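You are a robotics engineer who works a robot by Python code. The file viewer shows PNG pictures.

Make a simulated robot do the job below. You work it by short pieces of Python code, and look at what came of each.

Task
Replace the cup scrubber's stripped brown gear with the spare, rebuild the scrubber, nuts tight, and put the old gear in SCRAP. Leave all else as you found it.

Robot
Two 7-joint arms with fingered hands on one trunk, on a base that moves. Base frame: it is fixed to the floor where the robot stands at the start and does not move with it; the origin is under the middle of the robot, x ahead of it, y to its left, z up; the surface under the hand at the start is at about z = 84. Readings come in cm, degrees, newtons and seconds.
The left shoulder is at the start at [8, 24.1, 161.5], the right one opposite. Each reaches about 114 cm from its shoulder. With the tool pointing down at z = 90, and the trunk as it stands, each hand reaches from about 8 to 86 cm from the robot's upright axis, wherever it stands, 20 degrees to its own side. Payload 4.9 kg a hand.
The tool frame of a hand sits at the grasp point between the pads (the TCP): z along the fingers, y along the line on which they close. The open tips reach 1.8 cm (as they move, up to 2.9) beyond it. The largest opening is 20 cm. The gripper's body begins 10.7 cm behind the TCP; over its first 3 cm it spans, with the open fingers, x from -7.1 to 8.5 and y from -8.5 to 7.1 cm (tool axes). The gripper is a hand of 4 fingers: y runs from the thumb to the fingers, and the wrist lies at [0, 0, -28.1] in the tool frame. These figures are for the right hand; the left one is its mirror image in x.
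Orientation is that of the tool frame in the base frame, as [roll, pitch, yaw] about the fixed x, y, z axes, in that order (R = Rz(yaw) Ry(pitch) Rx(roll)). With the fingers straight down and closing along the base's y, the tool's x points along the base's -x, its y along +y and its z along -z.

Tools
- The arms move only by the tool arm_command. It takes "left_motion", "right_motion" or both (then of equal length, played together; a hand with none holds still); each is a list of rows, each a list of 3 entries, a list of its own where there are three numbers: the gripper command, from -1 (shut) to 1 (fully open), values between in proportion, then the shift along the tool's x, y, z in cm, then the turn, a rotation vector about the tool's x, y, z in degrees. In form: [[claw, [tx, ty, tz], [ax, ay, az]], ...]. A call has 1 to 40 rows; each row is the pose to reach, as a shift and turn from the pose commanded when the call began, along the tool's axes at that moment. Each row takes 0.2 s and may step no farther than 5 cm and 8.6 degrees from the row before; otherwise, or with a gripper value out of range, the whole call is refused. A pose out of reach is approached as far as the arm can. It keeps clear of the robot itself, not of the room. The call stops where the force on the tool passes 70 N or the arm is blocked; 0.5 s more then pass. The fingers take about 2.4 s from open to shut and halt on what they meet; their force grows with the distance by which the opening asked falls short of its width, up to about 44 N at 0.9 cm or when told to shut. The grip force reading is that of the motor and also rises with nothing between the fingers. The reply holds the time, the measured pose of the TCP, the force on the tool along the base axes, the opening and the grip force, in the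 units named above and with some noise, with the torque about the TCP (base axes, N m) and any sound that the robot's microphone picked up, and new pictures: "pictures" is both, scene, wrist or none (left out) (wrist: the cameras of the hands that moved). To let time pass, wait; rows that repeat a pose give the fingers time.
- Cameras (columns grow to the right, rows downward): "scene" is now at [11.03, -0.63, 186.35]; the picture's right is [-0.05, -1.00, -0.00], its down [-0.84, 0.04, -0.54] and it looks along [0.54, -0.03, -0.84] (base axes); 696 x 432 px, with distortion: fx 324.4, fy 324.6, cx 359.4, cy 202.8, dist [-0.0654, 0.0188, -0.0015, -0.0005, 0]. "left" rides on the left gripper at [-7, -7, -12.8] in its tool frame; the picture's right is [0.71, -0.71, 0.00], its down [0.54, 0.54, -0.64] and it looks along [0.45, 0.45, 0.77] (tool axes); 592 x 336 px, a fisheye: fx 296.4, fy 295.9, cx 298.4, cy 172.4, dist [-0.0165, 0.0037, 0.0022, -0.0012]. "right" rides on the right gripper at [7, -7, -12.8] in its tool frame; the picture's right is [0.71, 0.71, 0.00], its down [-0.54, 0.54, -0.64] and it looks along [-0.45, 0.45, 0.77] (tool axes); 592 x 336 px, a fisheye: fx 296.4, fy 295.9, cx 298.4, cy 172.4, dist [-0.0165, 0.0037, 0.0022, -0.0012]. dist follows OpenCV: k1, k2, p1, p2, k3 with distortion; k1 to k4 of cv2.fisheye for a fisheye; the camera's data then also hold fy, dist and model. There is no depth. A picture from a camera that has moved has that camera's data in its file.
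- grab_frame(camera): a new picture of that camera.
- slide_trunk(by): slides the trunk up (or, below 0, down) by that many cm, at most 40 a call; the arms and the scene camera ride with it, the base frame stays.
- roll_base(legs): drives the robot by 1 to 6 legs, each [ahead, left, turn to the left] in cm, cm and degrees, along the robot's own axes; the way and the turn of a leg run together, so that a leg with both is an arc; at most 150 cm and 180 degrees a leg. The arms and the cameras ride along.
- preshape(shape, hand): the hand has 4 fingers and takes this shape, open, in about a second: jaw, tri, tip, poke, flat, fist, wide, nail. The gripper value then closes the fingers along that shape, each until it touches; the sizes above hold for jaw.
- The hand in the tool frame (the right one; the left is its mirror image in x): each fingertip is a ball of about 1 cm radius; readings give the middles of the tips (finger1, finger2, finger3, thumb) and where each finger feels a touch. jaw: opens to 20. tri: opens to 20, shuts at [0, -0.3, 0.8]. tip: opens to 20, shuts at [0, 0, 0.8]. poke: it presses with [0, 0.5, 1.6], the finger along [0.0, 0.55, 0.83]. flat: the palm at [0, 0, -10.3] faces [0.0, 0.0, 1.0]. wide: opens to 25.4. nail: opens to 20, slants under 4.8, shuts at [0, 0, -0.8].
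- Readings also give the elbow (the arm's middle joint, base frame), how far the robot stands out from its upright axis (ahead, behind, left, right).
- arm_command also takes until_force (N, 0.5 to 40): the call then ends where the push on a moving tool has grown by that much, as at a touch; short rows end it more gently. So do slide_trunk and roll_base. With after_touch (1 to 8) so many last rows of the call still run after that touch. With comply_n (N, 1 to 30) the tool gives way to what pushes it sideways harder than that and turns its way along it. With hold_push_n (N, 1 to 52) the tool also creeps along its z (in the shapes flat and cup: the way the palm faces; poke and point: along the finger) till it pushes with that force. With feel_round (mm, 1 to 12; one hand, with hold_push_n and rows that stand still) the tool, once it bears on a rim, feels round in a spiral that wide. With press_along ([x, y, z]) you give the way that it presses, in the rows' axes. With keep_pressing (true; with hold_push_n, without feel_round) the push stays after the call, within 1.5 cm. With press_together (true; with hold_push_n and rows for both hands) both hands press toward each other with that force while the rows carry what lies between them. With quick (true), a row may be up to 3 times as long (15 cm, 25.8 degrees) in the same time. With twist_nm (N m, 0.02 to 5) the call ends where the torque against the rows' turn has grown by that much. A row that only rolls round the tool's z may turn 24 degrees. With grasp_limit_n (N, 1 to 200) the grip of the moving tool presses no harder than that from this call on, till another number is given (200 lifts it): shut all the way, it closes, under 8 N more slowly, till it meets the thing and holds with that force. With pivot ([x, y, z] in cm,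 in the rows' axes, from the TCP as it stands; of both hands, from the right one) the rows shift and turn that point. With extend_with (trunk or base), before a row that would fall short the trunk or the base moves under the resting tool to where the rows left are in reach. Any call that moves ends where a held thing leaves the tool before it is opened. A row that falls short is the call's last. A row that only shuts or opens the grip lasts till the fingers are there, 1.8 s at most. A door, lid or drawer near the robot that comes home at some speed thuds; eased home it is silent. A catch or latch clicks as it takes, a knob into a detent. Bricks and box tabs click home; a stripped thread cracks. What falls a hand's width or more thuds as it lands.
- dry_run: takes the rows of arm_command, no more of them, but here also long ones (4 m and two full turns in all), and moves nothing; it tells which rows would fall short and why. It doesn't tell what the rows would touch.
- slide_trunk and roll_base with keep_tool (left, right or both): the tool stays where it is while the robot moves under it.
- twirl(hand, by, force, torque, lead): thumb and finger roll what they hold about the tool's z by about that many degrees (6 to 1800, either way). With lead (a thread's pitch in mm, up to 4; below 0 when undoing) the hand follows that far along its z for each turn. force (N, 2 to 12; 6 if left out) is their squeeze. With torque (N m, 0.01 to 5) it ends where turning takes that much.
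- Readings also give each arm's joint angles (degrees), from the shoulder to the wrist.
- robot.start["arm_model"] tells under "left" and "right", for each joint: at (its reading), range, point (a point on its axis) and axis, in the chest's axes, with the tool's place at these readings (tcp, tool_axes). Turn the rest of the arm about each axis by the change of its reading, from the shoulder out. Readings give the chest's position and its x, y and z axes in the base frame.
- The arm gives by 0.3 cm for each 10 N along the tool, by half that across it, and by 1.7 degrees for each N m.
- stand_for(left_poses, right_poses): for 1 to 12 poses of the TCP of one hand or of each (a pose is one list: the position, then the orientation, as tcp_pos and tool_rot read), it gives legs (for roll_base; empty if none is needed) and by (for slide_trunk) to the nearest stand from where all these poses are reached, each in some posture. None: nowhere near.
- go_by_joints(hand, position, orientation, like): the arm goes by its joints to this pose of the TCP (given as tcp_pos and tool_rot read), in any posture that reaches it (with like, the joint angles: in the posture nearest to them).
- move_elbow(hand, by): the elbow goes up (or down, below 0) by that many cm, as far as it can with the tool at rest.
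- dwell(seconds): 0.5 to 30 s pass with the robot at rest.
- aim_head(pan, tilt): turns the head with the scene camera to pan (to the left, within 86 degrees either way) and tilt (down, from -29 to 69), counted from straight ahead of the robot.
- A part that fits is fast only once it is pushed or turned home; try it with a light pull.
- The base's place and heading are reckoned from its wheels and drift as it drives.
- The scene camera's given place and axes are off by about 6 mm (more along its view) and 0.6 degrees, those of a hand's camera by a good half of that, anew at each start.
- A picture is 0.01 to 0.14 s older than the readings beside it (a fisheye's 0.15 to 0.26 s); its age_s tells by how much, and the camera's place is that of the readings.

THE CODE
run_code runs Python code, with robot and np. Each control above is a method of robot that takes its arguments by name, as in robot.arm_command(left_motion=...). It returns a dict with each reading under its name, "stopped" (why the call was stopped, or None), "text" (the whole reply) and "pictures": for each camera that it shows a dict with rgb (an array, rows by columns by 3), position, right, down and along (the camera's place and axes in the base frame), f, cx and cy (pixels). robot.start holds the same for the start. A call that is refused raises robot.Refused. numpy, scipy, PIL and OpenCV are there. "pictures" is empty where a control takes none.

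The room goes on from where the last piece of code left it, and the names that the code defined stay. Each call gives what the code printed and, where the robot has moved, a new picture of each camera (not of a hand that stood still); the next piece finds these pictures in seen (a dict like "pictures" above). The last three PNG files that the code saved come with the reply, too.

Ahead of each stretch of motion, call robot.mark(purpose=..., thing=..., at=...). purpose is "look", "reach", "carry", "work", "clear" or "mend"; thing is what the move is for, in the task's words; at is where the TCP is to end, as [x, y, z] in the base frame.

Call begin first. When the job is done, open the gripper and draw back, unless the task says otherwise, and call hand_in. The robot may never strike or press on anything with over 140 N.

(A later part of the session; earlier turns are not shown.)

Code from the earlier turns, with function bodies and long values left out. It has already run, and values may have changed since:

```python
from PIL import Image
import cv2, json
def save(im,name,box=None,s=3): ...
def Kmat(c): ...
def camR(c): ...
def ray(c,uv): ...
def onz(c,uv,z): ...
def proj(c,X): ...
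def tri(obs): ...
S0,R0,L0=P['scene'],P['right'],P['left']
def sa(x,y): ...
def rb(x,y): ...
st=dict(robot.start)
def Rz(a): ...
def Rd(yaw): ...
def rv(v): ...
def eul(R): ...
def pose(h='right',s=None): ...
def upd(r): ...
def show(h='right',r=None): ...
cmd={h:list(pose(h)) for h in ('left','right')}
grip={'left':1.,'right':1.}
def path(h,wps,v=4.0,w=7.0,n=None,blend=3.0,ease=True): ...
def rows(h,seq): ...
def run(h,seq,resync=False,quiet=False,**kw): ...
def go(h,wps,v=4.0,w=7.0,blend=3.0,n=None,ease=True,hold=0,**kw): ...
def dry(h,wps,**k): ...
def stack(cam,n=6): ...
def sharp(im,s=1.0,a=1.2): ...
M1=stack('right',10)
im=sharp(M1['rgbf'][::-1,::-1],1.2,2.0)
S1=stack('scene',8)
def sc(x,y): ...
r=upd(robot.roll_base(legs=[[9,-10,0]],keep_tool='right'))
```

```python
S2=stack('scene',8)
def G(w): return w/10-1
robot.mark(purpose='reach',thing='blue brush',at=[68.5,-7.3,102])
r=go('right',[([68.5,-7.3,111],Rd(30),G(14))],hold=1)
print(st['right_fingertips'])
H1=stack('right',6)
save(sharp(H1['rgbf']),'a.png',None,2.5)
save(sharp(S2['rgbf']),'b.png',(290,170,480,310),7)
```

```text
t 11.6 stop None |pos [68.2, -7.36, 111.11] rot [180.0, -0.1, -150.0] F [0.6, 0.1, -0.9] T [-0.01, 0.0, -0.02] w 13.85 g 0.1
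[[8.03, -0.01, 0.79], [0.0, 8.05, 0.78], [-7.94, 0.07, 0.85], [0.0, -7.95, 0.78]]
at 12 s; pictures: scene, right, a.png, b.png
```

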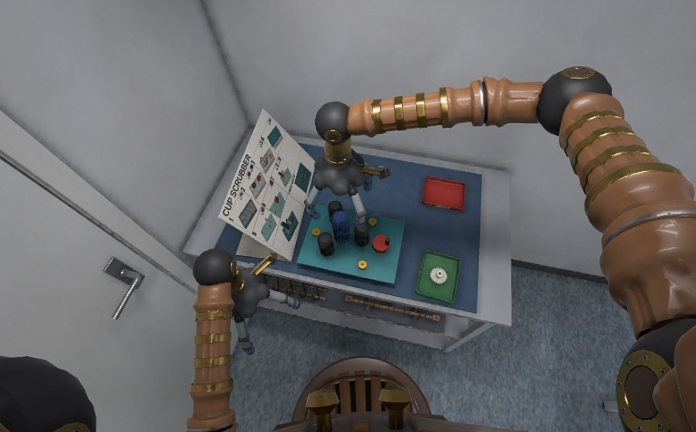

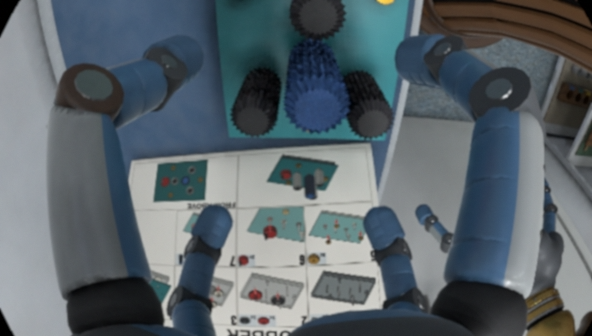

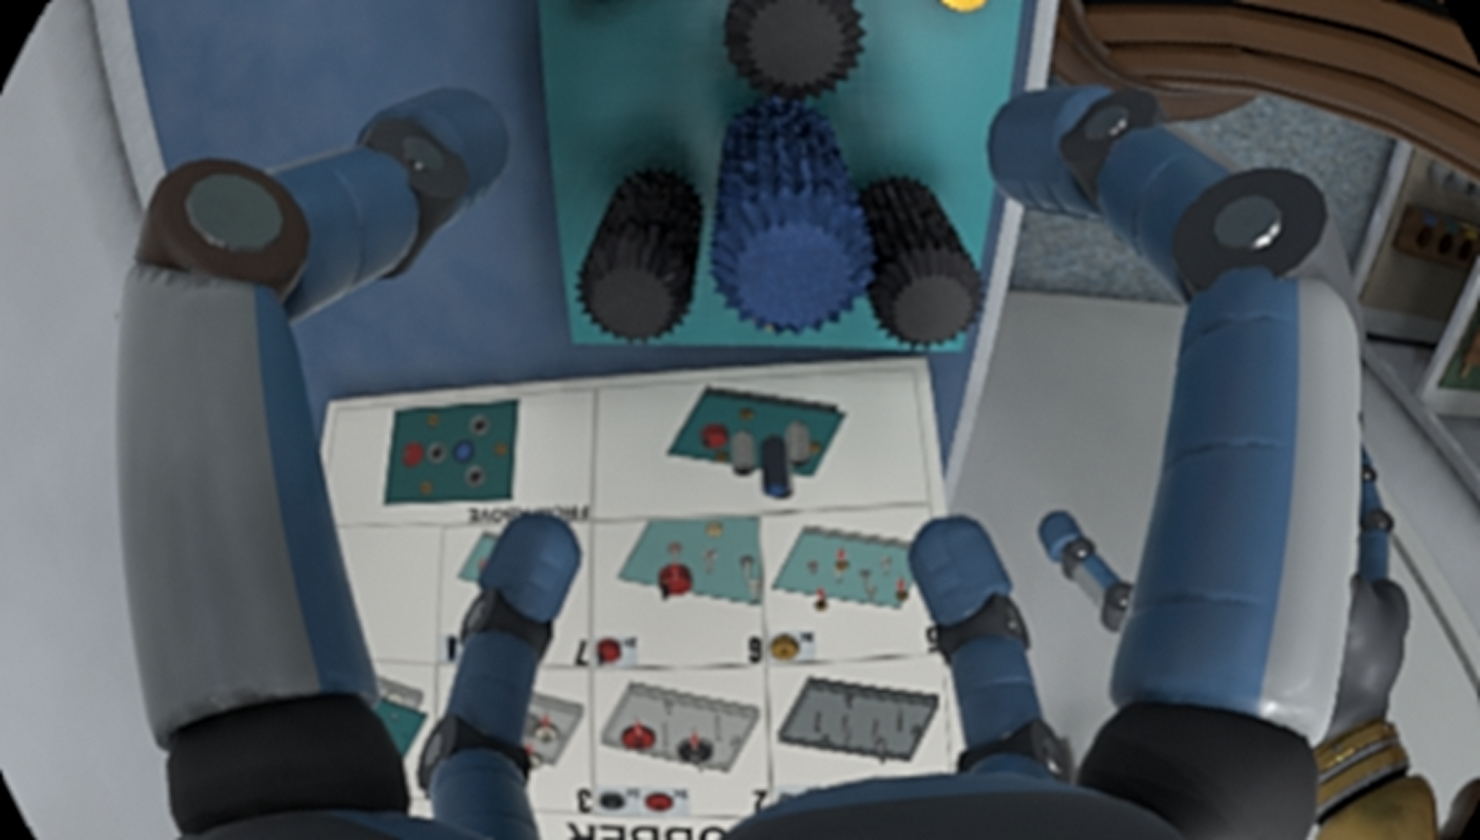

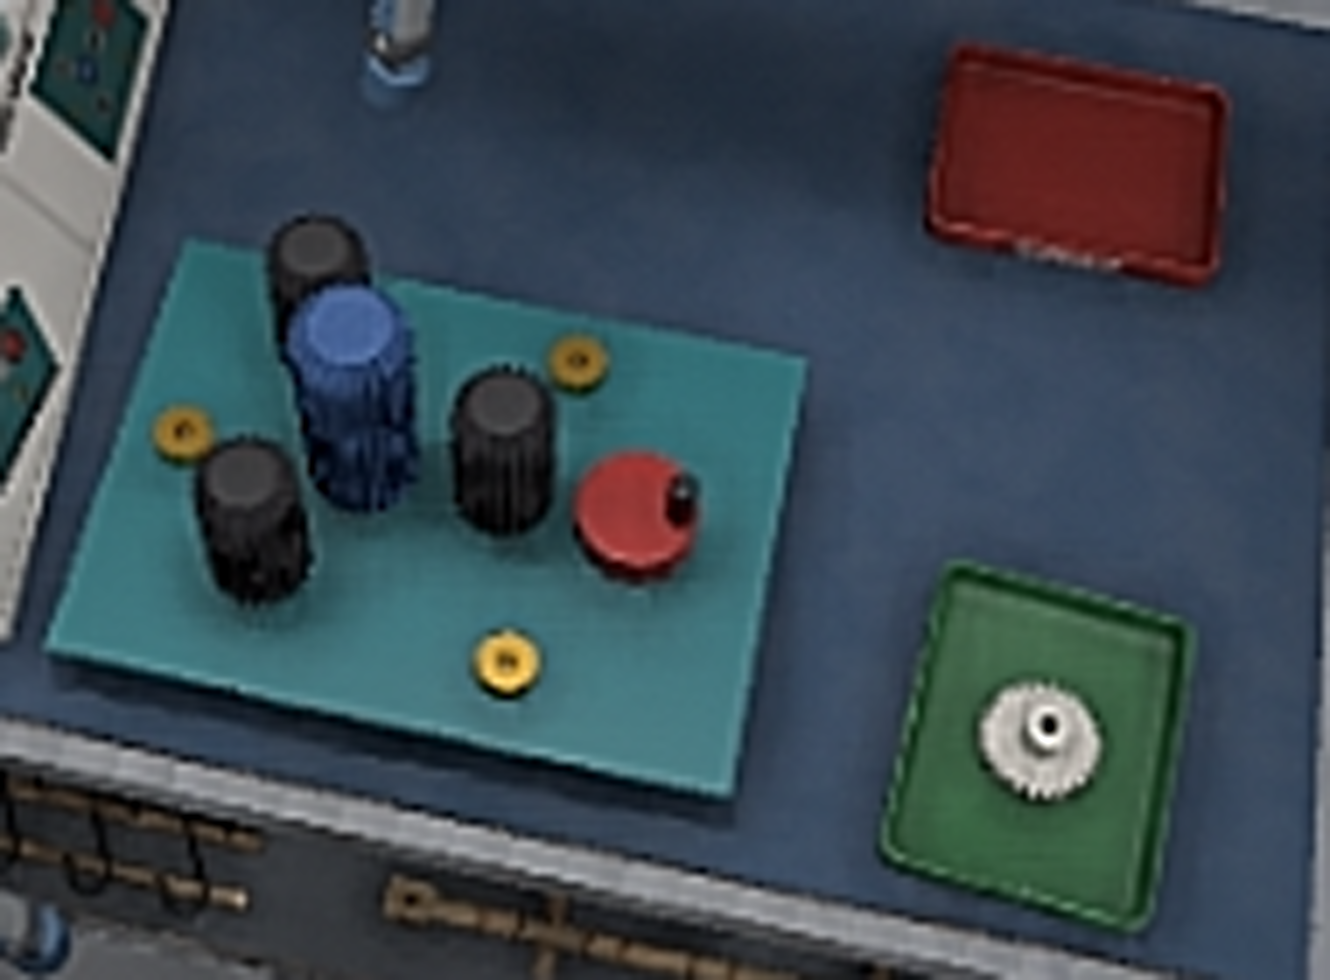

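```python
from scipy.optimize import least_squares
def s2(x,y): return (290+(x+.5)/7-.5,170+(y+.5)/7-.5)
def h25(x,y): return ((x+.5)/2.5-.5,(y+.5)/2.5-.5)
def m25(x,y): u,v=h25(x,y); return (591-u,335-v)
views={'S1':(S1,'scene',True),'R0':(R0,'right',True),'M1':(M1,'right',True),'S2':(S2,'scene',False),'H1':(H1,'right',False)}
obs=[]
def add(v,f,**k):
    for n,a in k.items(): obs.append((v,n,np.array(f(*a))))
add('S1',sc,cNL=(57,633),cFL=(171,263),cFR=(771,373),cNR=(720,768),blue=(365,320),bNL=(266,461),bFL=(319,250),bR=(507,393),nL=(181,436),nF=(556,372),nN=(503,648),crank=(622,505))
add('S2',s2,cNL=(47,648),cFL=(187,239),cFR=(807,358),cNR=(732,795),blue=(349,326),bNL=(244,474),bFL=(315,244),bR=(503,401),nL=(184,430),nF=(578,360),nN=(508,660),crank=(636,506))
add('R0',rb,cFR=(531,226),cNR=(880,67),nF=(660,343),nN=(886,249),bR=(822,424),crank=(756,256))
add('H1',h25,cFL=(574,343),cNL=(964,350),blue=(793,272),bNL=(925,305),bFL=(635,300),bR=(794,42))
add('M1',m25,cFL=(691,799),nL=(462,808))
cal={k:np.zeros(6) for k in ('scene','right','left')}; odo=np.zeros(3)
def fix(c,kind,pre=False,cl=None,od=None):
    cl=cl or cal; od=odo if od is None else od
    x=cl[kind]; R=camR(c); U,_,Vt=np.linalg.svd(R); R=U@Vt
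    p=c['position']+R@x[:3]; R=R@rv(x[3:])
    if pre: p=Rz(od[2])@p+[od[0],od[1],0]; R=Rz(od[2])@R
    d=dict(c); d.update(position=p,right=R[:,0],down=R[:,1],along=R[:,2]); return d
def ba(extra=None,verbose=True):
    global odo,PT
    names=sorted({o[1] for o in obs if sum(q[1]==o[1] for q in obs)>1}); ob=[o for o in obs if o[1] in names]
    X0=[tri([(views[v][0],uv) for v,m,uv in ob if m==n])[0] for n in names]
    vn=sorted({o[0] for o in ob})
    def un(x): return {'scene':x[:6],'right':x[6:12],'left':x[12:18]},x[18:21],dict(zip(names,x[21:].reshape(-1,3)))
    def f(x):
        cl,od,X=un(x); cs={v:fix(*views[v],cl,od) for v in vn}
        res=[]
        for v in vn:
            oo=[o for o in ob if o[0]==v]
            res.append(((proj(cs[v],[X[o[1]] for o in oo])-np.array([o[2] for o in oo]))/(0.35 if views[v][1]=='scene' else 0.8)).ravel())
        res+= [x[:6]/[.4,.4,.8,.4,.4,.4],x[6:12]/[.25,.25,.4,.25,.25,.25],x[12:18]/[.25,.25,.4,.25,.25,.25],x[18:21]/[.3,.3,.3]]
        if extra: res.append(np.array(extra(X)))
        return np.concatenate(res)
    s=least_squares(f,np.r_[np.zeros(21),np.ravel(X0)],loss='soft_l1',f_scale=2)
    cl,odo,PT=un(s.x); cal.update(cl)
    if verbose:
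        print('cal',cal,'odo',odo,'cost',s.cost)
        for n in names: print(n,PT[n],[(v,np.round(proj(fix(*views[v]),PT[n])-uv,1).tolist()) for v,m,uv in ob if m==n])
def ex(X):
    zc=[X[k][2] for k in ('cNL','cFL','cFR','cNR')];zb=[X[k][2] for k in ('bNL','bFL','bR')];zn=[X[k][2] for k in ('nL','nF','nN')]
    return np.r_[np.diff(zc),np.diff(zb),np.diff(zn)]/0.03
ba(ex)
print(H1['position']-Rd(30)@[7,-7,-12.8])
```

```text
cal {'scene': array([-0.11,  0.27,  1.09, -0.19, -0.24,  0.24]), 'right': array([-0.17,  0.2 , -0.29,  0.03, -0.04, -0.15]), 'left': array([-0., -0., -0., -0., -0., -0.])} odo [-0.07  0.02  0.09] cost 14.764372664235946
bFL [73.81 -4.87 99.79] [('S1', [-0.1, 0.4]), ('S2', [0.1, 0.5]), ('H1', [-1.2, 0.3])]
bNL [62.88 -1.83 99.78] [('S1', [-0.2, -0.5]), ('S2', [0.3, -0.2]), ('H1', [1.3, 0.1])]
bR [ 65.61 -12.78  99.8 ] [('S1', [-0.1, 0.0]), ('S2', [0.1, 0.1]), ('R0', [-0.5, -0.3]), ('H1', [0.1, 0.3])]
blue [ 67.38  -6.47 103.63] [('S1', [-0.0, -0.2]), ('S2', [0.1, 0.3]), ('H1', [-0.1, 0.0])]
cFL [81.41  2.2  89.24] [('S1', [0.2, -0.3]), ('S2', [-0.0, -0.2]), ('H1', [0.2, 0.3]), ('M1', [0.6, 0.0])]
cFR [ 72.77 -27.85  89.24] [('S1', [0.1, -0.0]), ('S2', [-0.1, 0.1]), ('R0', [-0.1, -0.0])]
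cNL [59.9   8.21 89.25] [('S1', [0.0, 0.6]), ('S2', [-0.1, -0.2]), ('H1', [-0.6, -0.4])]
cNR [ 51.48 -21.9   89.24] [('S1', [-0.1, 0.2]), ('S2', [-0.0, -0.4]), ('R0', [0.1, -0.5])]
crank [ 63.94 -18.7   92.11] [('S1', [-0.0, -0.0]), ('S2', [0.1, 0.3]), ('R0', [-0.2, 0.5])]
nF [ 72.57 -16.75  90.66] [('S1', [0.1, -0.1]), ('S2', [0.1, -0.1]), ('R0', [0.5, 0.0])]
nL [69.8   2.03 90.66] [('S1', [-0.0, 0.0]), ('S2', [-0.2, 0.1]), ('M1', [-0.2, -0.4])]
nN [ 57.55 -12.5   90.66] [('S1', [-0.0, -0.2]), ('S2', [-0.0, 0.1]), ('R0', [0.0, -0.1])]
[ 68.34  -7.52 110.95]
at 12 s; pictures: none, as the robot has not moved
```

```python
CAMT={'right':np.array([7,-7,-12.8]),'left':np.array([-7,-7,-12.8])}
def camRt(h):
    s=1 if h=='right' else -1
    r=np.array([1,s,0])/2**.5; a=np.array([-s*np.sin(np.radians(40))/2**.5,np.sin(np.radians(40))/2**.5,np.cos(np.radians(40))]); return np.stack([r,np.cross(a,r),a],1)
def tcp_of(c,h='right'):
    R=camR(c)@camRt(h).T; U,_,Vt=np.linalg.svd(R); R=U@Vt
    return c['position']-R@CAMT[h],R
fs=[robot.grab_frame(camera='right')['pictures']['right'] for i in range(5)]
for c in fs: p,R=tcp_of(c); print(p,eul(R))
print(camRt('right'))
```

```text
[ 68.36  -7.52 110.96] [-179.99    0.06 -150.06]
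[ 68.36  -7.52 110.96] [-179.99    0.06 -150.06]
[ 68.36  -7.52 110.96] [-179.99    0.06 -150.06]
[ 68.36  -7.52 110.96] [-179.99    0.06 -150.06]
[ 68.36  -7.52 110.96] [-179.99    0.06 -150.06]
[[ 0.71 -0.54 -0.45]
 [ 0.71  0.54  0.45]
 [ 0.   -0.64  0.77]]
at 12 s; pictures: none, as the robot has not moved
```

```python
for c,p in [(R0,[65.36,-29.53,106.53]),(M1,[82.41,-2.96,115.26]),(seen['right'],[68.2,-7.36,111.11]),(H1,[68.2,-7.36,111.11])]:
    q,R=tcp_of(c); print(q,eul(R),R.T@(q-p),q-p)
print(r['pictures'].keys())
if 'right' in r['pictures']: print(tcp_of(r['pictures']['right'])[0])
print(cmd['right'])
print(robot.grab_frame(camera='right')['text'])
```

```text
[ 65.28 -29.72 106.63] [-179.98   -0.05  179.99] [ 0.08 -0.19 -0.1 ] [-0.08 -0.19  0.1 ]
[ 82.54  -3.03 115.15] [ 167.08   12.46 -147.38] [-0.04 -0.15  0.09] [ 0.13 -0.07 -0.11]
[ 68.36  -7.52 110.96] [-179.99    0.06 -150.06] [-0.06 -0.22  0.15] [ 0.16 -0.16 -0.15]
[ 68.36  -7.52 110.96] [-179.99    0.06 -150.06] [-0.06 -0.22  0.15] [ 0.16 -0.16 -0.15]
dict_keys([])
[array([ 68.5,  -7.3, 111. ]), array([[-0.87, -0.5 , -0.  ],
       [-0.5 ,  0.87, -0.  ],
       [ 0.  ,  0.  , -1.  ]])]
taken
at 12 s; pictures: none, as the robot has not moved
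```

```python
CAMT['right']=np.array([7,-7.19,-12.75])
LOG=[]
def sync(h='right',set=True):
    c=robot.grab_frame(camera=h)['pictures'][h]
    q,R=tcp_of(c,h); p,R2=pose(h)
    LOG.append((h,R.T@(c['position']-p),st['time']))
    if set: cmd[h]=[q,R]
    return q,R
sync()
def overlay(c,kind,pts,name,box=None,s=3,circ=(),sh=True):
    cc=fix(c,kind); im=sharp(c['rgbf']) if ('rgbf' in c and sh) else c['rgb']
    box=box or (0,0,im.shape[1],im.shape[0])
    im=cv2.resize(np.ascontiguousarray(im[box[1]:box[3],box[0]:box[2]]),None,fx=s,fy=s,interpolation=cv2.INTER_CUBIC)
    def px(X): return (np.atleast_2d(proj(cc,X))-box[:2]+.5)*s-.5
    for X in pts:
        u=px(X)[0].round().astype(int); cv2.drawMarker(im,(int(u[0]),int(u[1])),(255,0,255),cv2.MARKER_CROSS,10,1)
    for X,rad in circ:
        a=np.linspace(0,2*np.pi,37)[:-1]
        for u in px(np.array(X)+rad*np.c_[np.cos(a),np.sin(a),0*a]): cv2.circle(im,(int(round(u[0])),int(round(u[1]))),1,(0,255,0),-1)
    Image.fromarray(im).save(name)
b=PT['blue']
r=go('right',[([b[0],b[1],107],None,G(9)),([b[0],b[1],101.9],None,G(7.4))],v=3,blend=2,hold=1)
print(sync(set=False)[0],LOG[-1],st['right_fingertips'])
H2=stack('right',4)
overlay(H2,'right',[PT[k] for k in ('blue','bR','bNL','bFL')],'a.png',(150,0,450,300),4,circ=[(b,1.6),(b-[0,0,1.3],2.5)])
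```

```text
t 13.5 stop None |pos [67.45, -6.51, 101.94] rot [-180.0, 0.0, -150.0] F [0.8, -0.4, 0.0] T [0.01, -0.03, -0.01] w 7.54 g 0.0
[ 67.36  -6.55 102.16] ('right', array([  7.1 ,  -7.18, -12.97]), 13.5) [[4.52, -0.07, 0.68], [-0.01, 4.61, 0.83], [-4.64, 0.0, 0.69], [0.06, -4.61, 0.75]]
at 14 s; pictures: scene, right, a.png
```

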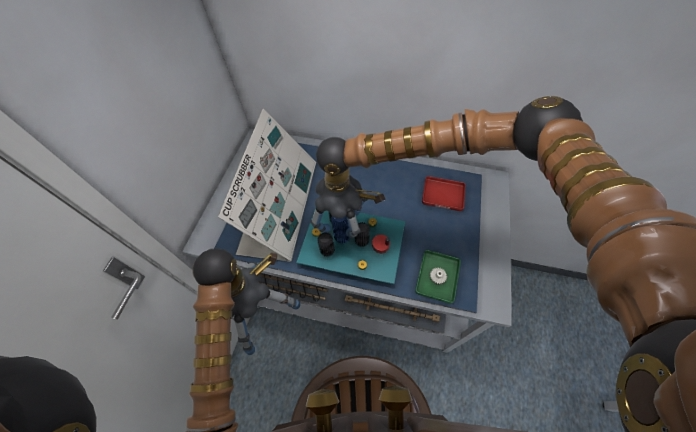

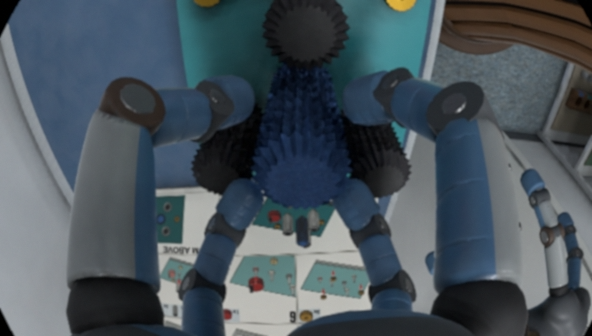

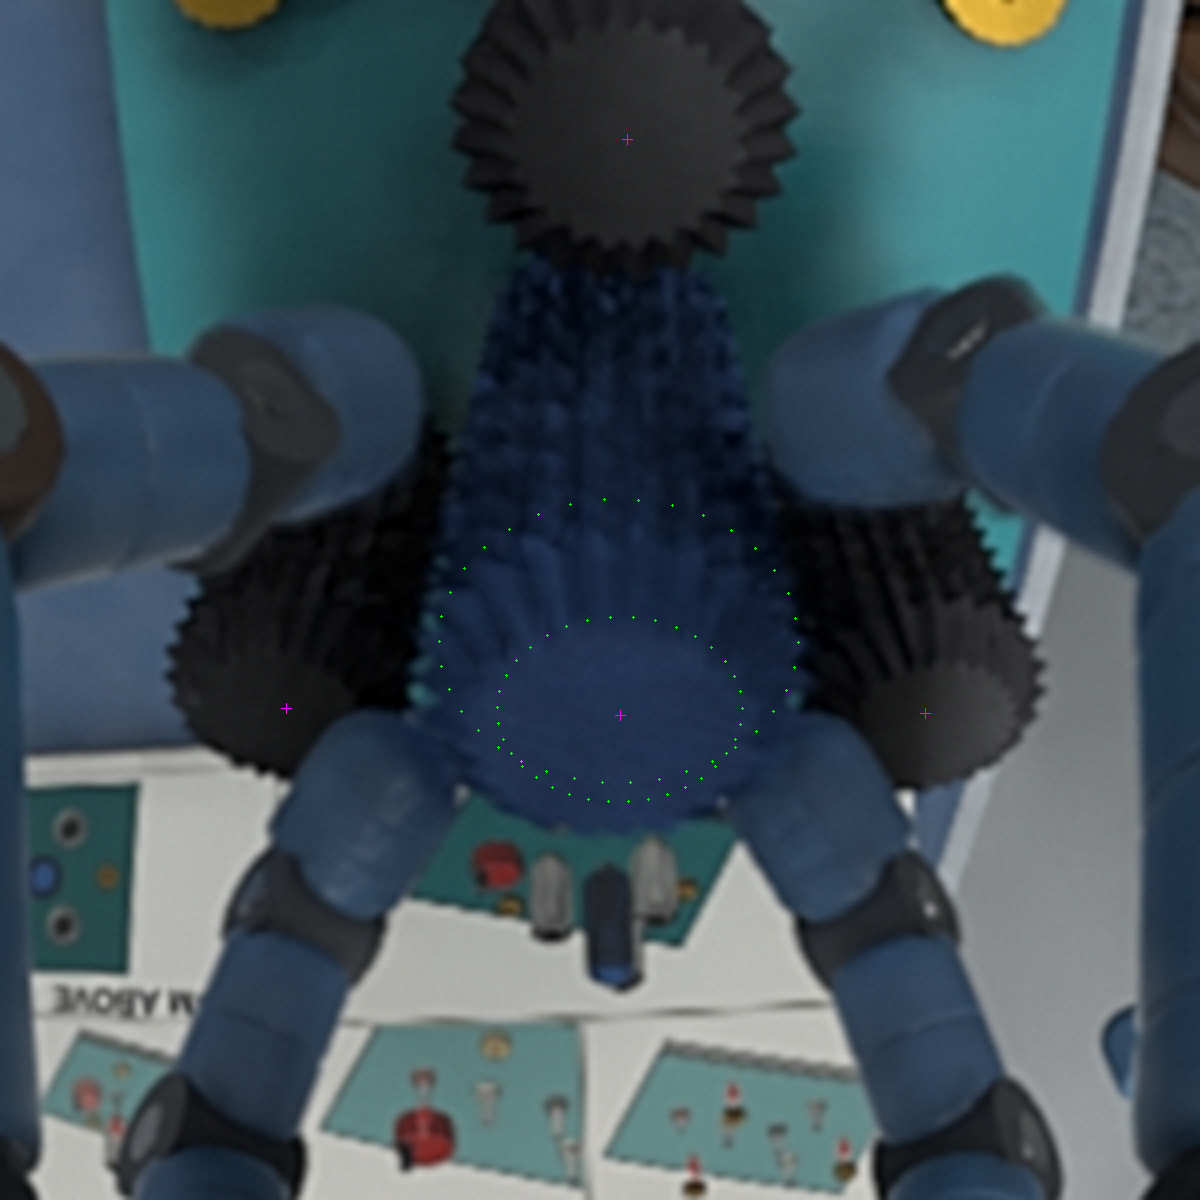

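```python
def still(h,g,n=1,**kw):
    p,R=cmd[h]; return run(h,[(p,R,g)]*n,**kw)
r=still('right',-1,3,grasp_limit_n=20,pictures='wrist')
print(r['text'])
print(tcp_of(r['pictures']['right'])[0],sync(set=False)[0])
```

```text
t 15.8 stop None |pos [67.44, -6.51, 101.93] rot [179.9, 0.0, -150.1] F [0.2, 0.2, 0.6] T [0.0, 0.01, 0.0] w 4.67 g 20.0
time: 15.8
left_tcp_pos: [44.57, 18.09, 95.98]
left_tool_rot: [-179.9, -0.1, 180.0]
left_contact_force: [-0.7, -0.2, 0.1]
left_mean force: [-0.04, -0.16, -0.1]
left_ft_torque: [0.0, -0.03, 0.01]
left_width: 19.98
left_grasp_force: 0.0
left_shape: jaw
left_fingertips: [[-11.03, -0.06, 0.86], [0.02, 10.95, 0.76], [10.99, 0.03, 0.76], [-0.02, -11.03, 0.77]]
left_joint angles: [-3.8, -23.1, 8.1, 126.3, 3.2, -103.3, 87.1]
left_elbow: [2.72, 15.88, 118.58]
right_tcp_pos: [67.44, -6.51, 101.93]
right_tool_rot: [179.9, 0.0, -150.1]
right_contact_force: [0.2, 0.2, 0.6]
right_mean force: [-0.09, 0.09, 0.03]
right_ft_torque: [0.0, 0.01, 0.0]
right_width: 4.67
right_grasp_force: 20.0
right_shape: jaw
right_fingertips: [[3.11, 0.01, 0.86], [0.03, 3.17, 0.8], [-3.15, 0.03, 0.75], [-0.03, -3.2, 0.62]]
right_touch: [[2.53, 0.07, 0.77], [0.02, 2.49, 0.81], [-2.51, -0.02, 0.72], [-0.08, -2.41, 0.75]]
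right_joint angles: [18.8, 71.5, -112.3, 93.1, 68.9, -69.9, -38.3]
right_elbow: [57.63, -44.09, 145.97]
right joints allow a turn about the tool's z of: [250.0, -140.0]
trunk travel left (down, up): [-63.1, 20.9]
robot x, y, heading: [8.75, -9.97, 0.1]
stands out: [66.4, 30.0, 40.1, 41.8]
chest position: [9.4, -9.88, 161.54]
chest axes: [[1.0, -0.0006, -0.0031], [0.0006, 1.0, -0.0004], [0.0031, 0.0004, 1.0]]
head pan, tilt: [-3.0, 57.2]
[ 67.35  -6.55 102.14] [ 67.35  -6.55 102.14]
at 16 s; pictures: scene, right
```

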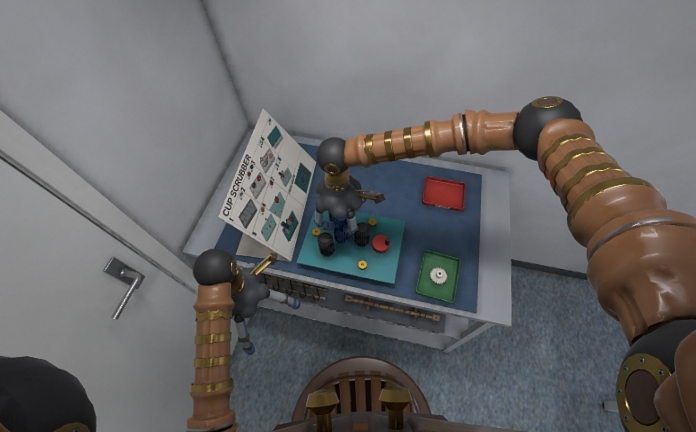

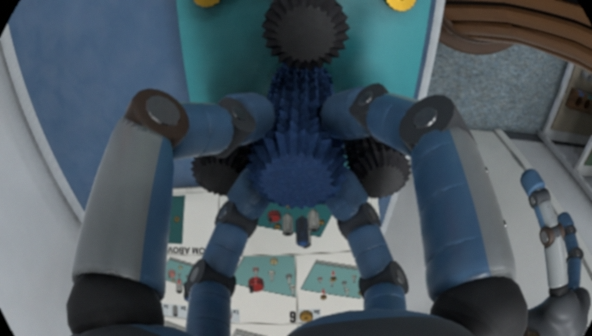

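```python
def sync(h='right'): cmd[h]=list(pose(h))
def line(h,d,step,g=None,hold=0):
    p,R=cmd[h]; d=np.array(d,float); n=int(np.ceil(np.linalg.norm(d)/step-1e-6)); g=grip[h] if g is None else g
    s=[(p+d*i/n,R,g) for i in range(1,n+1)]
    return s+[s[-1]]*hold
sync()
HOME={'blue':pose('right')}
robot.mark(purpose='work',thing='blue brush (pull off its shaft)',at=[67.44,-6.51,103.4])
r=run('right',line('right',[0,0,1.5],0.3,hold=2),until_force=10,pictures='wrist')
print([l for l in r['text'].split('\n') if not l.startswith('left')][:14])
```

```text
t 17.4 stop None |pos [67.44, -6.6, 103.52] rot [179.9, -0.1, -149.8] F [-1.4, -0.1, -1.6] T [0.05, 0.07, -0.02] w 4.67 g 19.9
['time: 17.4', 'right_tcp_pos: [67.44, -6.6, 103.52]', 'right_tool_rot: [179.9, -0.1, -149.8]', 'right_contact_force: [-1.4, -0.1, -1.6]', 'right_mean force: [-0.93, 0.32, -0.86]', 'right_ft_torque: [0.05, 0.07, -0.02]', 'right_width: 4.67', 'right_grasp_force: 19.9', 'right_shape: jaw', 'right_fingertips: [[3.11, 0.01, 0.86], [0.03, 3.17, 0.8], [-3.15, 0.03, 0.75], [-0.03, -3.2, 0.62]]', 'right_touch: [[2.47, -0.01, 0.76], [-0.02, 2.53, 0.78], [-2.51, -0.05, 0.74], [-0.03, -2.54, 0.67]]', 'right_joint angles: [19.2, 72.5, -111.4, 94.4, 69.8, -71.0, -38.2]', 'right_elbow: [57.67, -44.49, 146.65]', "right joints allow a turn about the tool's z of: [250.0, -130.0]"]
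at 17 s; pictures: scene, right
```

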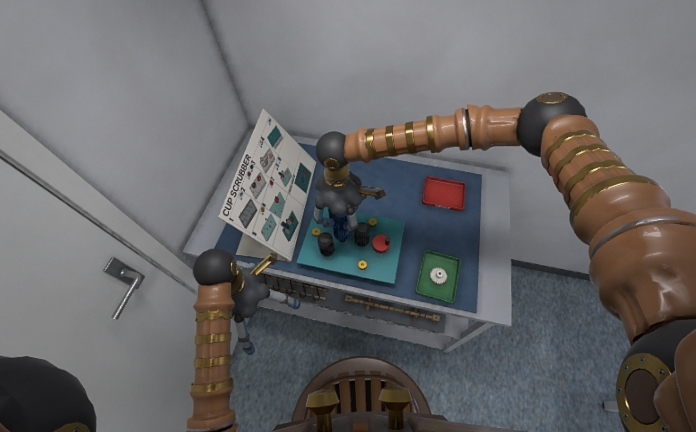

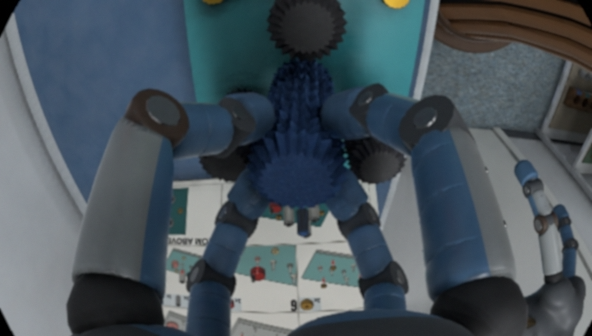

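```python
O=PT['cNL'].copy(); U=(PT['cNR']-PT['cNL']+PT['cFR']-PT['cFL']); U[2]=0; U/=np.linalg.norm(U); V=np.array([-U[1],U[0],0])
def T(u,v,z): return np.array([O[0],O[1],0])+u*U+v*V+[0,0,z]
def uv(p): d=np.array(p)-O; return np.array([d@U,d@V,p[2]])
print({k:uv(v).round(2).tolist() for k,v in PT.items()}, np.degrees(np.arctan2(V[1],V[0])))
PARK={'blue':T(14,32,0),'bFL':T(23,32,0),'bNL':T(31.5,30.5,0),'bR':T(40,24,0),'crank':T(49,24,0)}
def at(p,z): return np.array([p[0],p[1],z])
h=HOME['blue'][0]
robot.mark(purpose='carry',thing='blue brush',at=at(PARK['blue'],96.3).tolist())
r=run('right',line('right',[0,0,5],1.25)+[],until_force=8,quiet=True) if False else None
seq=line('right',[0,0,4.5],1.5)
p0=cmd['right']; cmd['right']=[seq[-1][0],seq[-1][1]]
seq+=path('right',[(at(h,115),None,None),(at(h+0.5*(PARK['blue']-h),115),None,None),(at(PARK['blue'],108),None,None),(at(PARK['blue'],99.5),None,None)],v=3.5,blend=2)
cmd['right']=p0
r=run('right',seq)
S3=stack('scene',4);save(sharp(S3['rgbf']),'a.png',(290,140,480,290),7)
```

```text
{'bFL': [8.8, 16.95, 99.79], 'bNL': [8.85, 5.6, 99.78], 'bR': [18.64, 11.22, 99.8], 'blue': [12.08, 11.2, 103.63], 'cFL': [-0.08, 22.33, 89.24], 'cFR': [31.19, 22.22, 89.24], 'cNL': [0.0, 0.0, 89.25], 'cNR': [31.26, 0.11, 89.24], 'crank': [24.79, 11.23, 92.11], 'nF': [20.56, 18.99, 90.66], 'nL': [3.25, 11.21, 90.66], 'nN': [20.57, 3.39, 90.66]} -15.820066330313885
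t 21.1 stop None |pos [86.94, -13.99, 99.78] rot [-180.0, 0.0, -150.0] F [0.1, -0.1, -1.2] T [-0.01, -0.01, 0.01] w 4.63 g 20.0
at 21 s; pictures: scene, right, a.png
```

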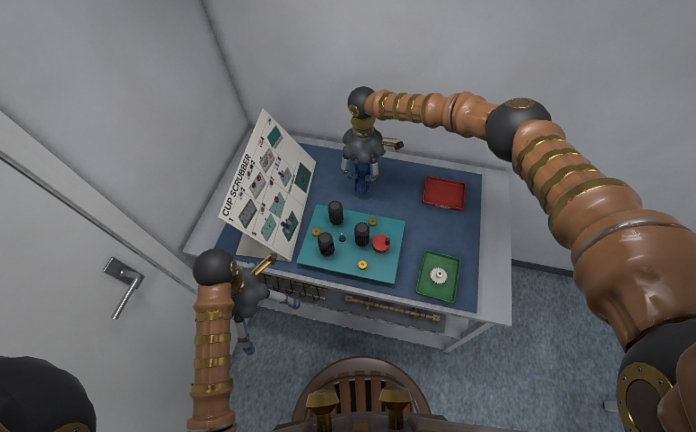

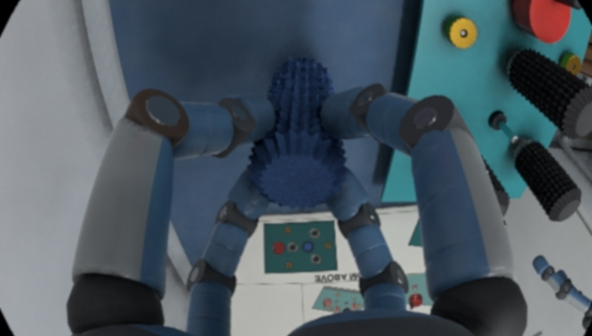

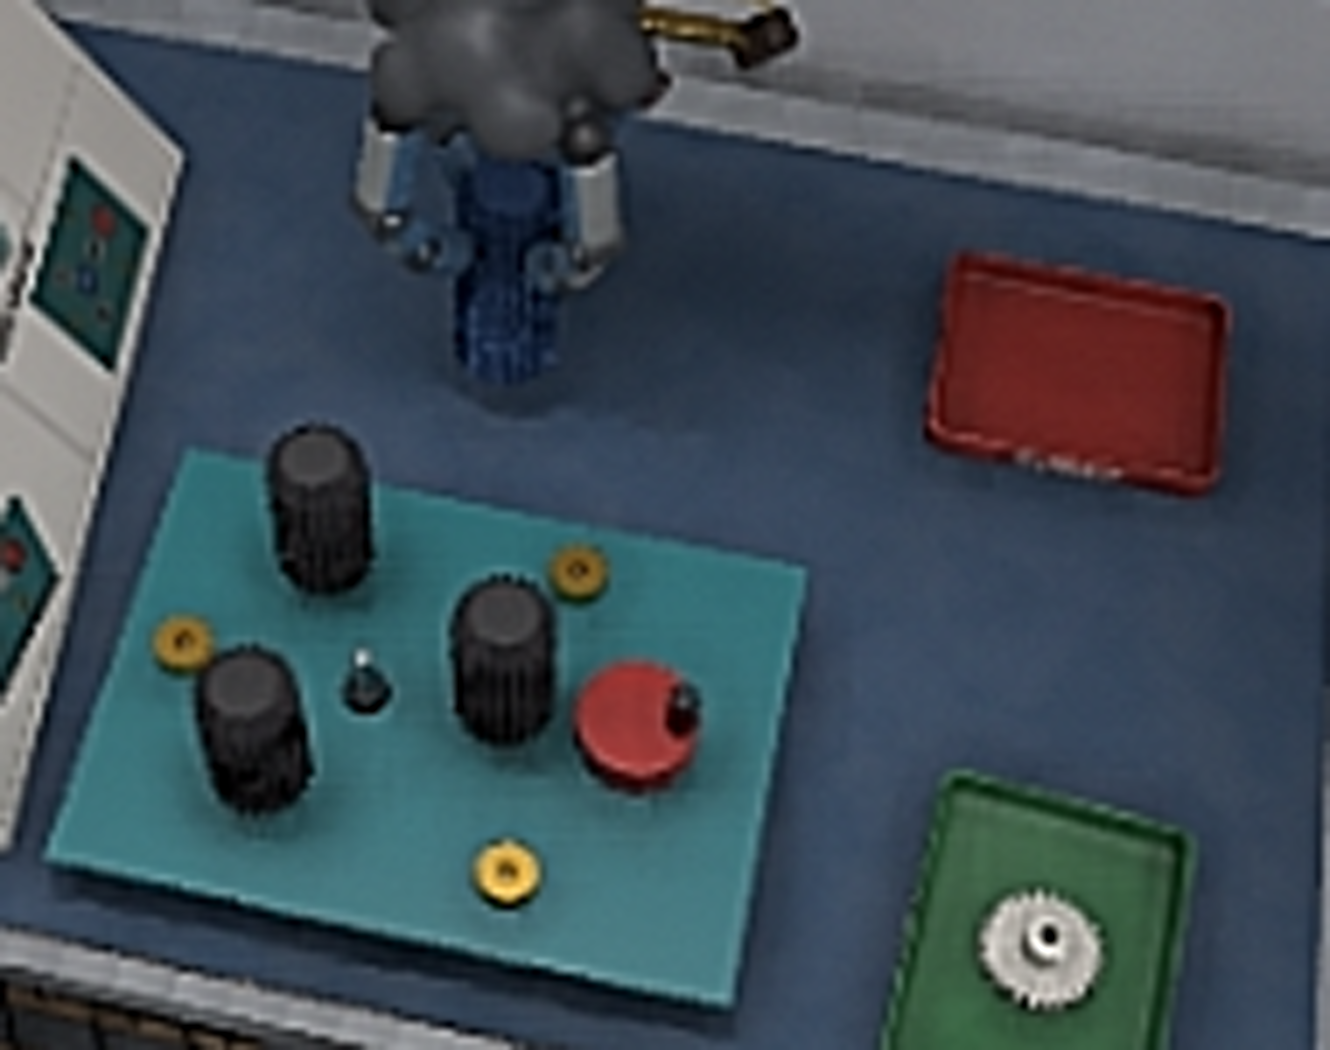

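```python
H3=stack('right',4)
save(sharp(H3['rgbf']),'a.png',(400,0,592,230),5)
r=run('right',line('right',[0,0,-2],0.5)+[(cmd['right'][0]+[0,0,-2-0.25*i],cmd['right'][1],-1) for i in range(1,14)],until_force=2.5)
print(st['right_fingertips'],st['right_touch'])
```

```text
t 23.0 stop stopped in row 7 (right hand): the force on the tool changed by as much as was asked; the commanded pose now lies on the row's line, as far along as the tool got |pos [86.88, -13.92, 97.29] rot [-180.0, 0.0, -150.0] F [-1.1, -0.1, 0.6] T [-0.06, -0.02, 0.01] w 4.66 g 19.7
[[3.11, 0.01, 0.86], [0.03, 3.17, 0.8], [-3.15, 0.03, 0.75], [0.06, -3.1, 0.65]] [[2.48, -0.01, 0.75], [-0.02, 2.59, 0.78], [-2.63, -0.03, 0.84], [-0.06, -2.55, 0.73]]
at 23 s; pictures: scene, right, a.png
```

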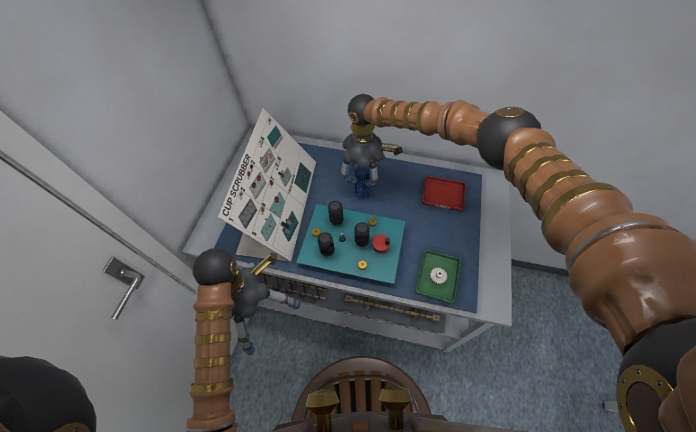

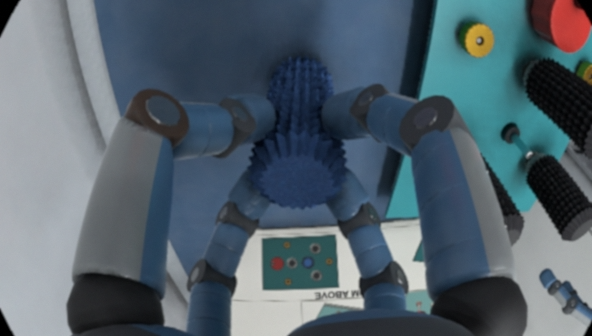

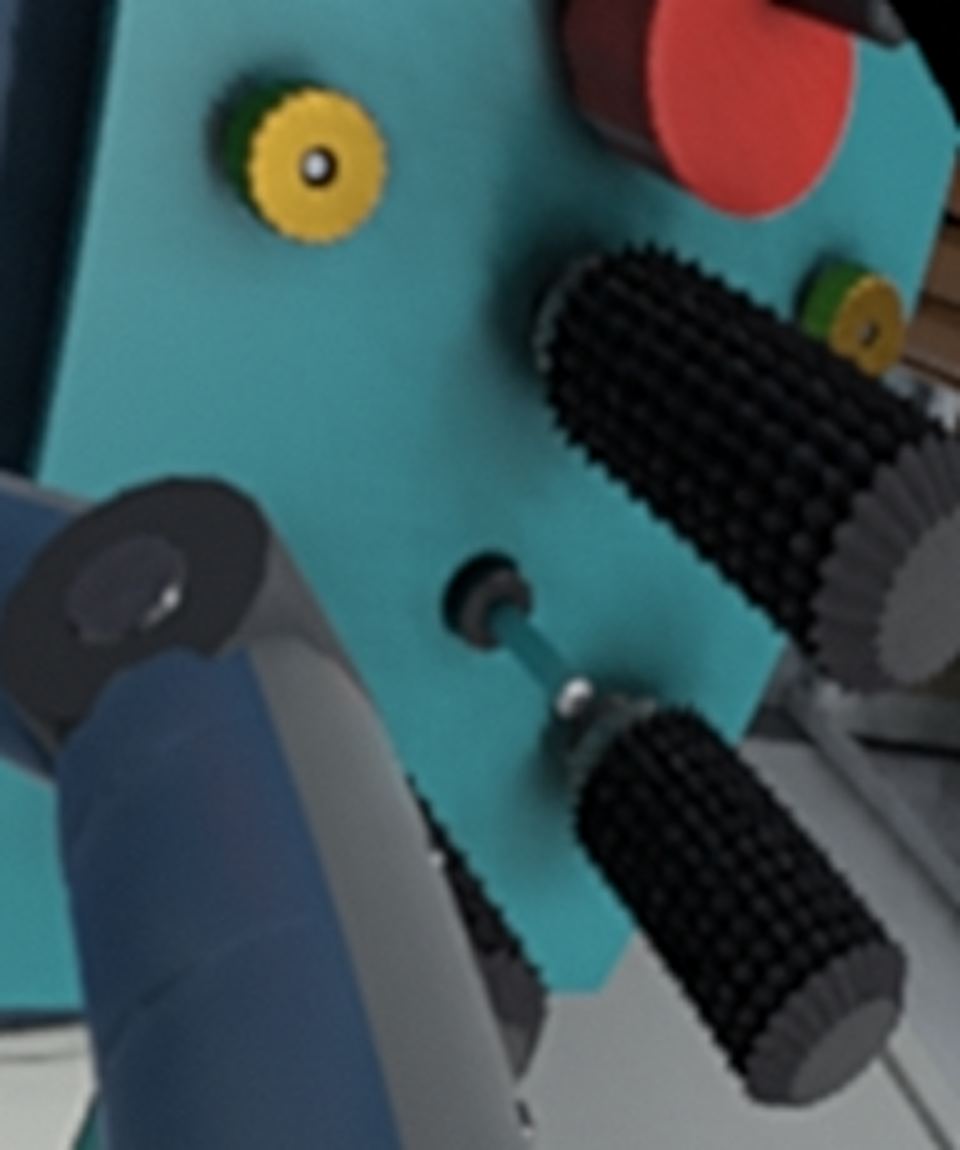

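```python
H4=stack('right',4); S4=stack('scene',4)
cs=fix(S2,'scene');ch=fix(H1,'right');cm=fix(M1,'right',True);c1=fix(S1,'scene',True)
print(tri([(cs,(290+184/7,140+157/7)),(ch,h25(329,402)),(cm,m25(1037,733)),(c1,sa(445,258))]))
overlay(S4,'scene',[at(cmd['right'][0],z) for z in (84,85,86)],'a.png',(335,150,395,210),14,circ=[(at(cmd['right'][0],85),1.6)])
```

```text
(array([103.13,   3.12,  85.8 ]), [array([-0.3, -0.6]), array([ 0.4, -0.7]), array([ 0.7, -0.4]), array([ 0.1, -0.1])])
at 23 s; pictures: a.png
```

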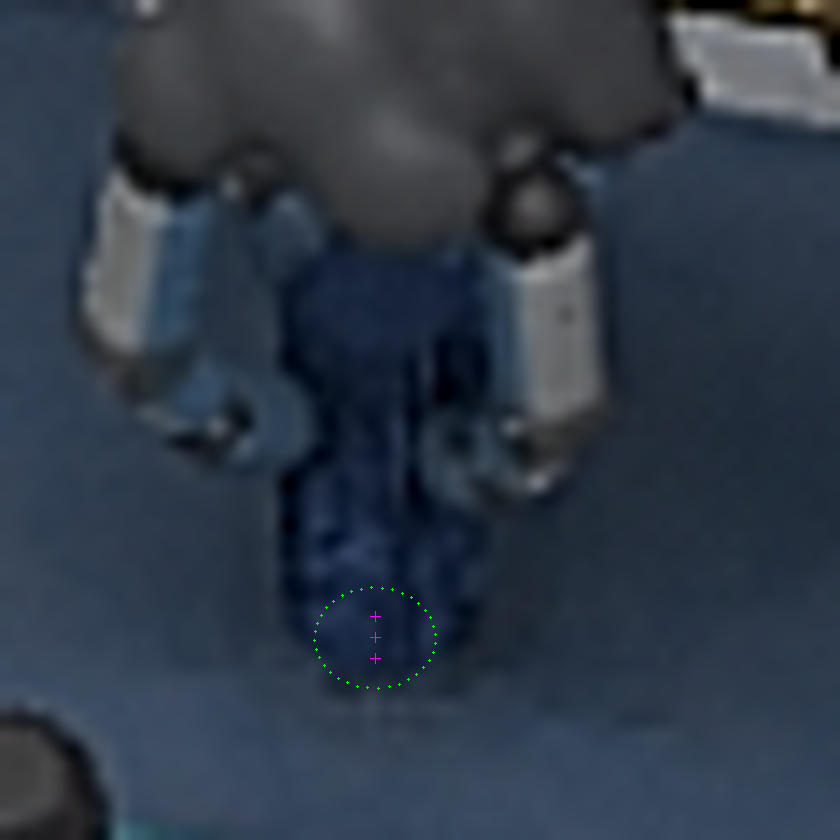

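```python
PARKED={'blue':pose('right')}
robot.mark(purpose='clear',thing='blue brush',at=at(PARK['blue'],104).tolist())
still('right',G(7.2),2,quiet=True)
b=PT['bFL']; p=cmd['right'][0]
robot.mark(purpose='reach',thing='far black brush',at=at(b,98.1).tolist())
r=go('right',[(at(p,105),None,None),(at(b,105),None,G(6.8)),(at(b,98.1),None,None)],v=3.5,blend=1.7,hold=1)
H5=stack('right',3)
overlay(H5,'right',[b],'a.png',(150,0,450,300),3,circ=[(b,1.4),(b-[0,0,1.1],2.1)])
S4=stack('scene',3);overlay(S4,'scene',[],'b.png',(300,150,420,270),7)
```

```text
t 26.9 stop None |pos [73.67, -4.79, 97.94] rot [-180.0, 0.0, -150.0] F [-0.6, 0.0, -1.1] T [-0.01, 0.01, 0.01] w 6.78 g 0.1
at 27 s; pictures: scene, right, a.png, b.png
```

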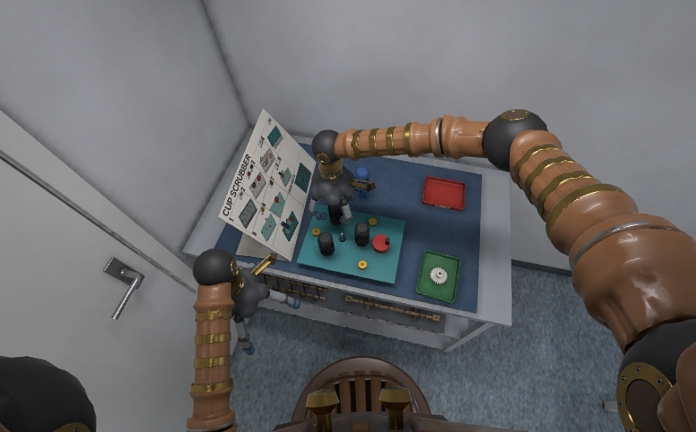

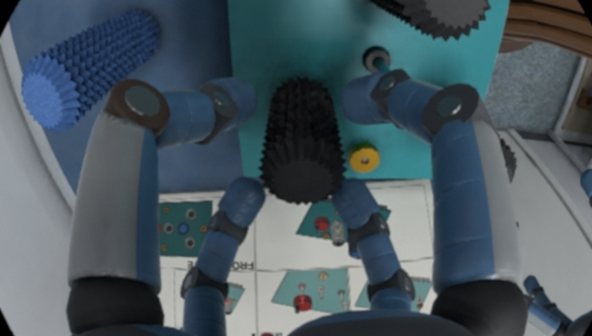

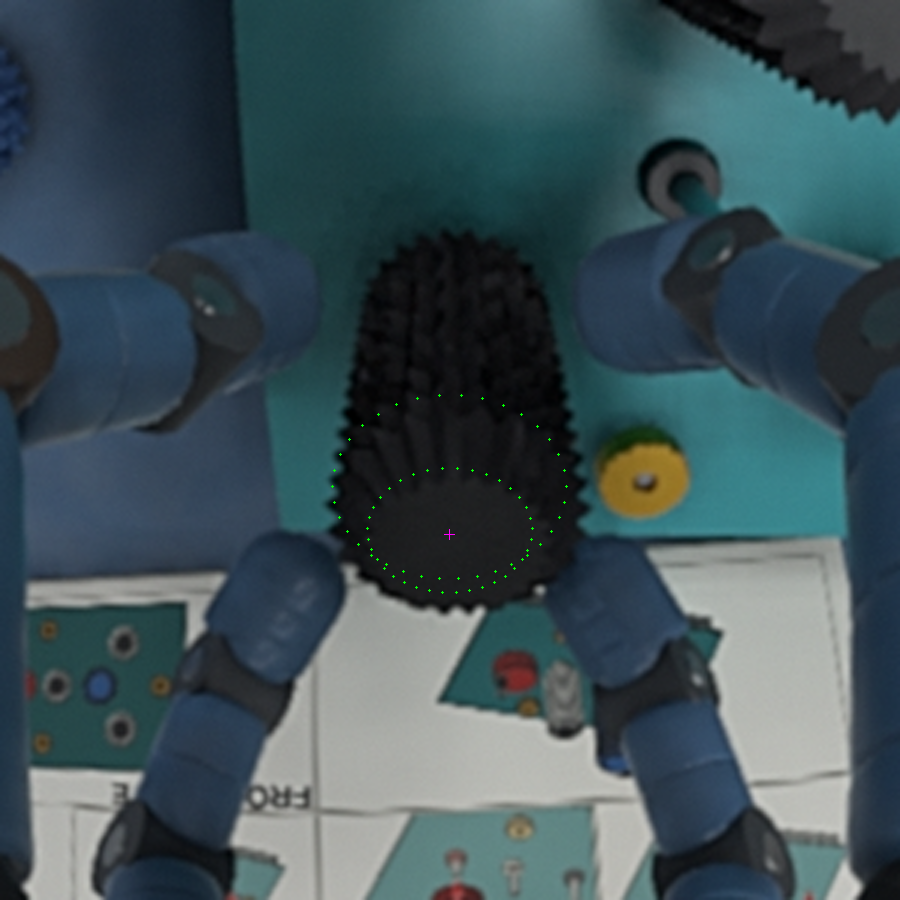

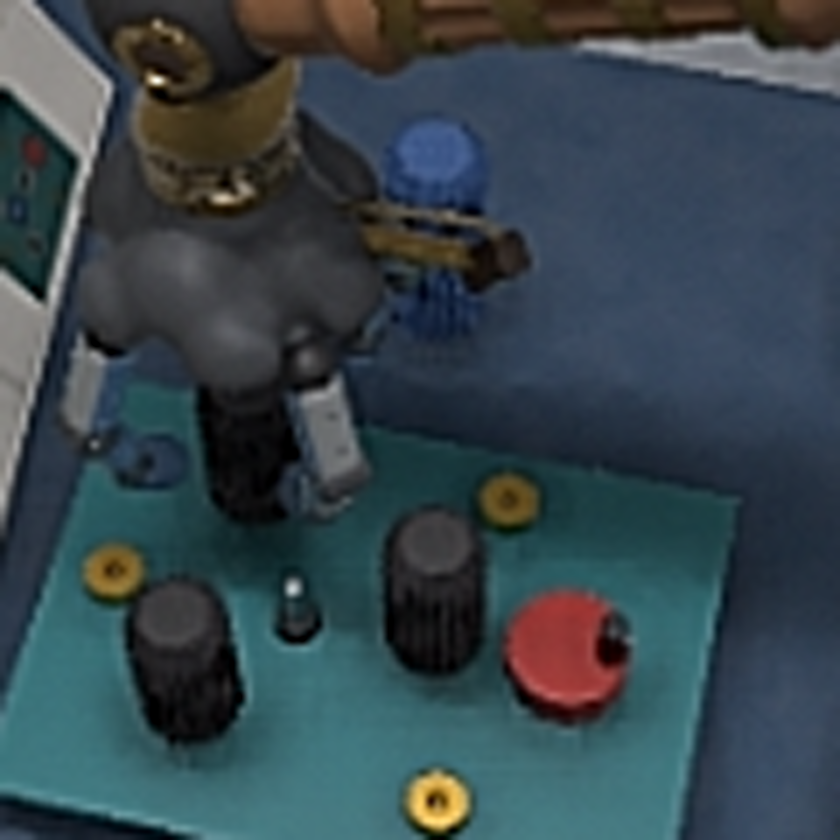

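```python
def info(h='right'):
    print('  mean',st.get(h+'_mean force'),'tips',st[h+'_fingertips'],'touch',st.get(h+'_touch'),[l for l in st['text'].split('\n') if 'sound' in l.lower() or 'heard' in l.lower()])
def upd(r):
    for k in list(st):
        if k.endswith('_touch') or k.endswith('mean force'): st.pop(k)
    for k,v in r.items():
        if k!='pictures': st[k]=v
    return r
r=still('right',-1,3); info()
HOME['bFL']=pose('right')
robot.mark(purpose='work',thing='far black brush (pull off its shaft)',at=(cmd['right'][0]+[0,0,1.5]).tolist())
r=run('right',line('right',[0,0,1.5],0.3,hold=2),until_force=10); info()
```

```text
t 29.0 stop None |pos [73.71, -4.79, 97.93] rot [-180.0, 0.0, -150.0] F [-0.2, -0.1, -0.1] T [-0.03, 0.0, 0.0] w 3.93 g 19.8
  mean [0.07, -0.04, 0.18] tips [[2.96, -0.06, 0.81], [0.02, 3.2, 0.72], [-2.77, -0.14, 0.88], [-0.03, -2.64, 0.72]] touch [[2.27, -0.07, 0.73], [0.02, 2.48, 0.79], [-2.24, 0.03, 0.72], [0.01, -1.87, 0.77]] []
t 30.6 stop None |pos [73.87, -4.89, 99.6] rot [179.9, 0.0, -150.0] F [-1.3, 0.9, -1.0] T [0.01, 0.05, 0.0] w 3.92 g 19.5
  mean [-0.48, 0.47, -0.38] tips [[2.96, -0.06, 0.81], [0.02, 3.2, 0.72], [-2.77, -0.14, 0.88], [-0.03, -2.64, 0.72]] touch [[2.3, -0.02, 0.76], [-0.01, 2.54, 0.64], [-2.22, 0.03, 0.86], [-0.02, -1.84, 0.71]] []
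at 31 s; pictures: scene, right
```

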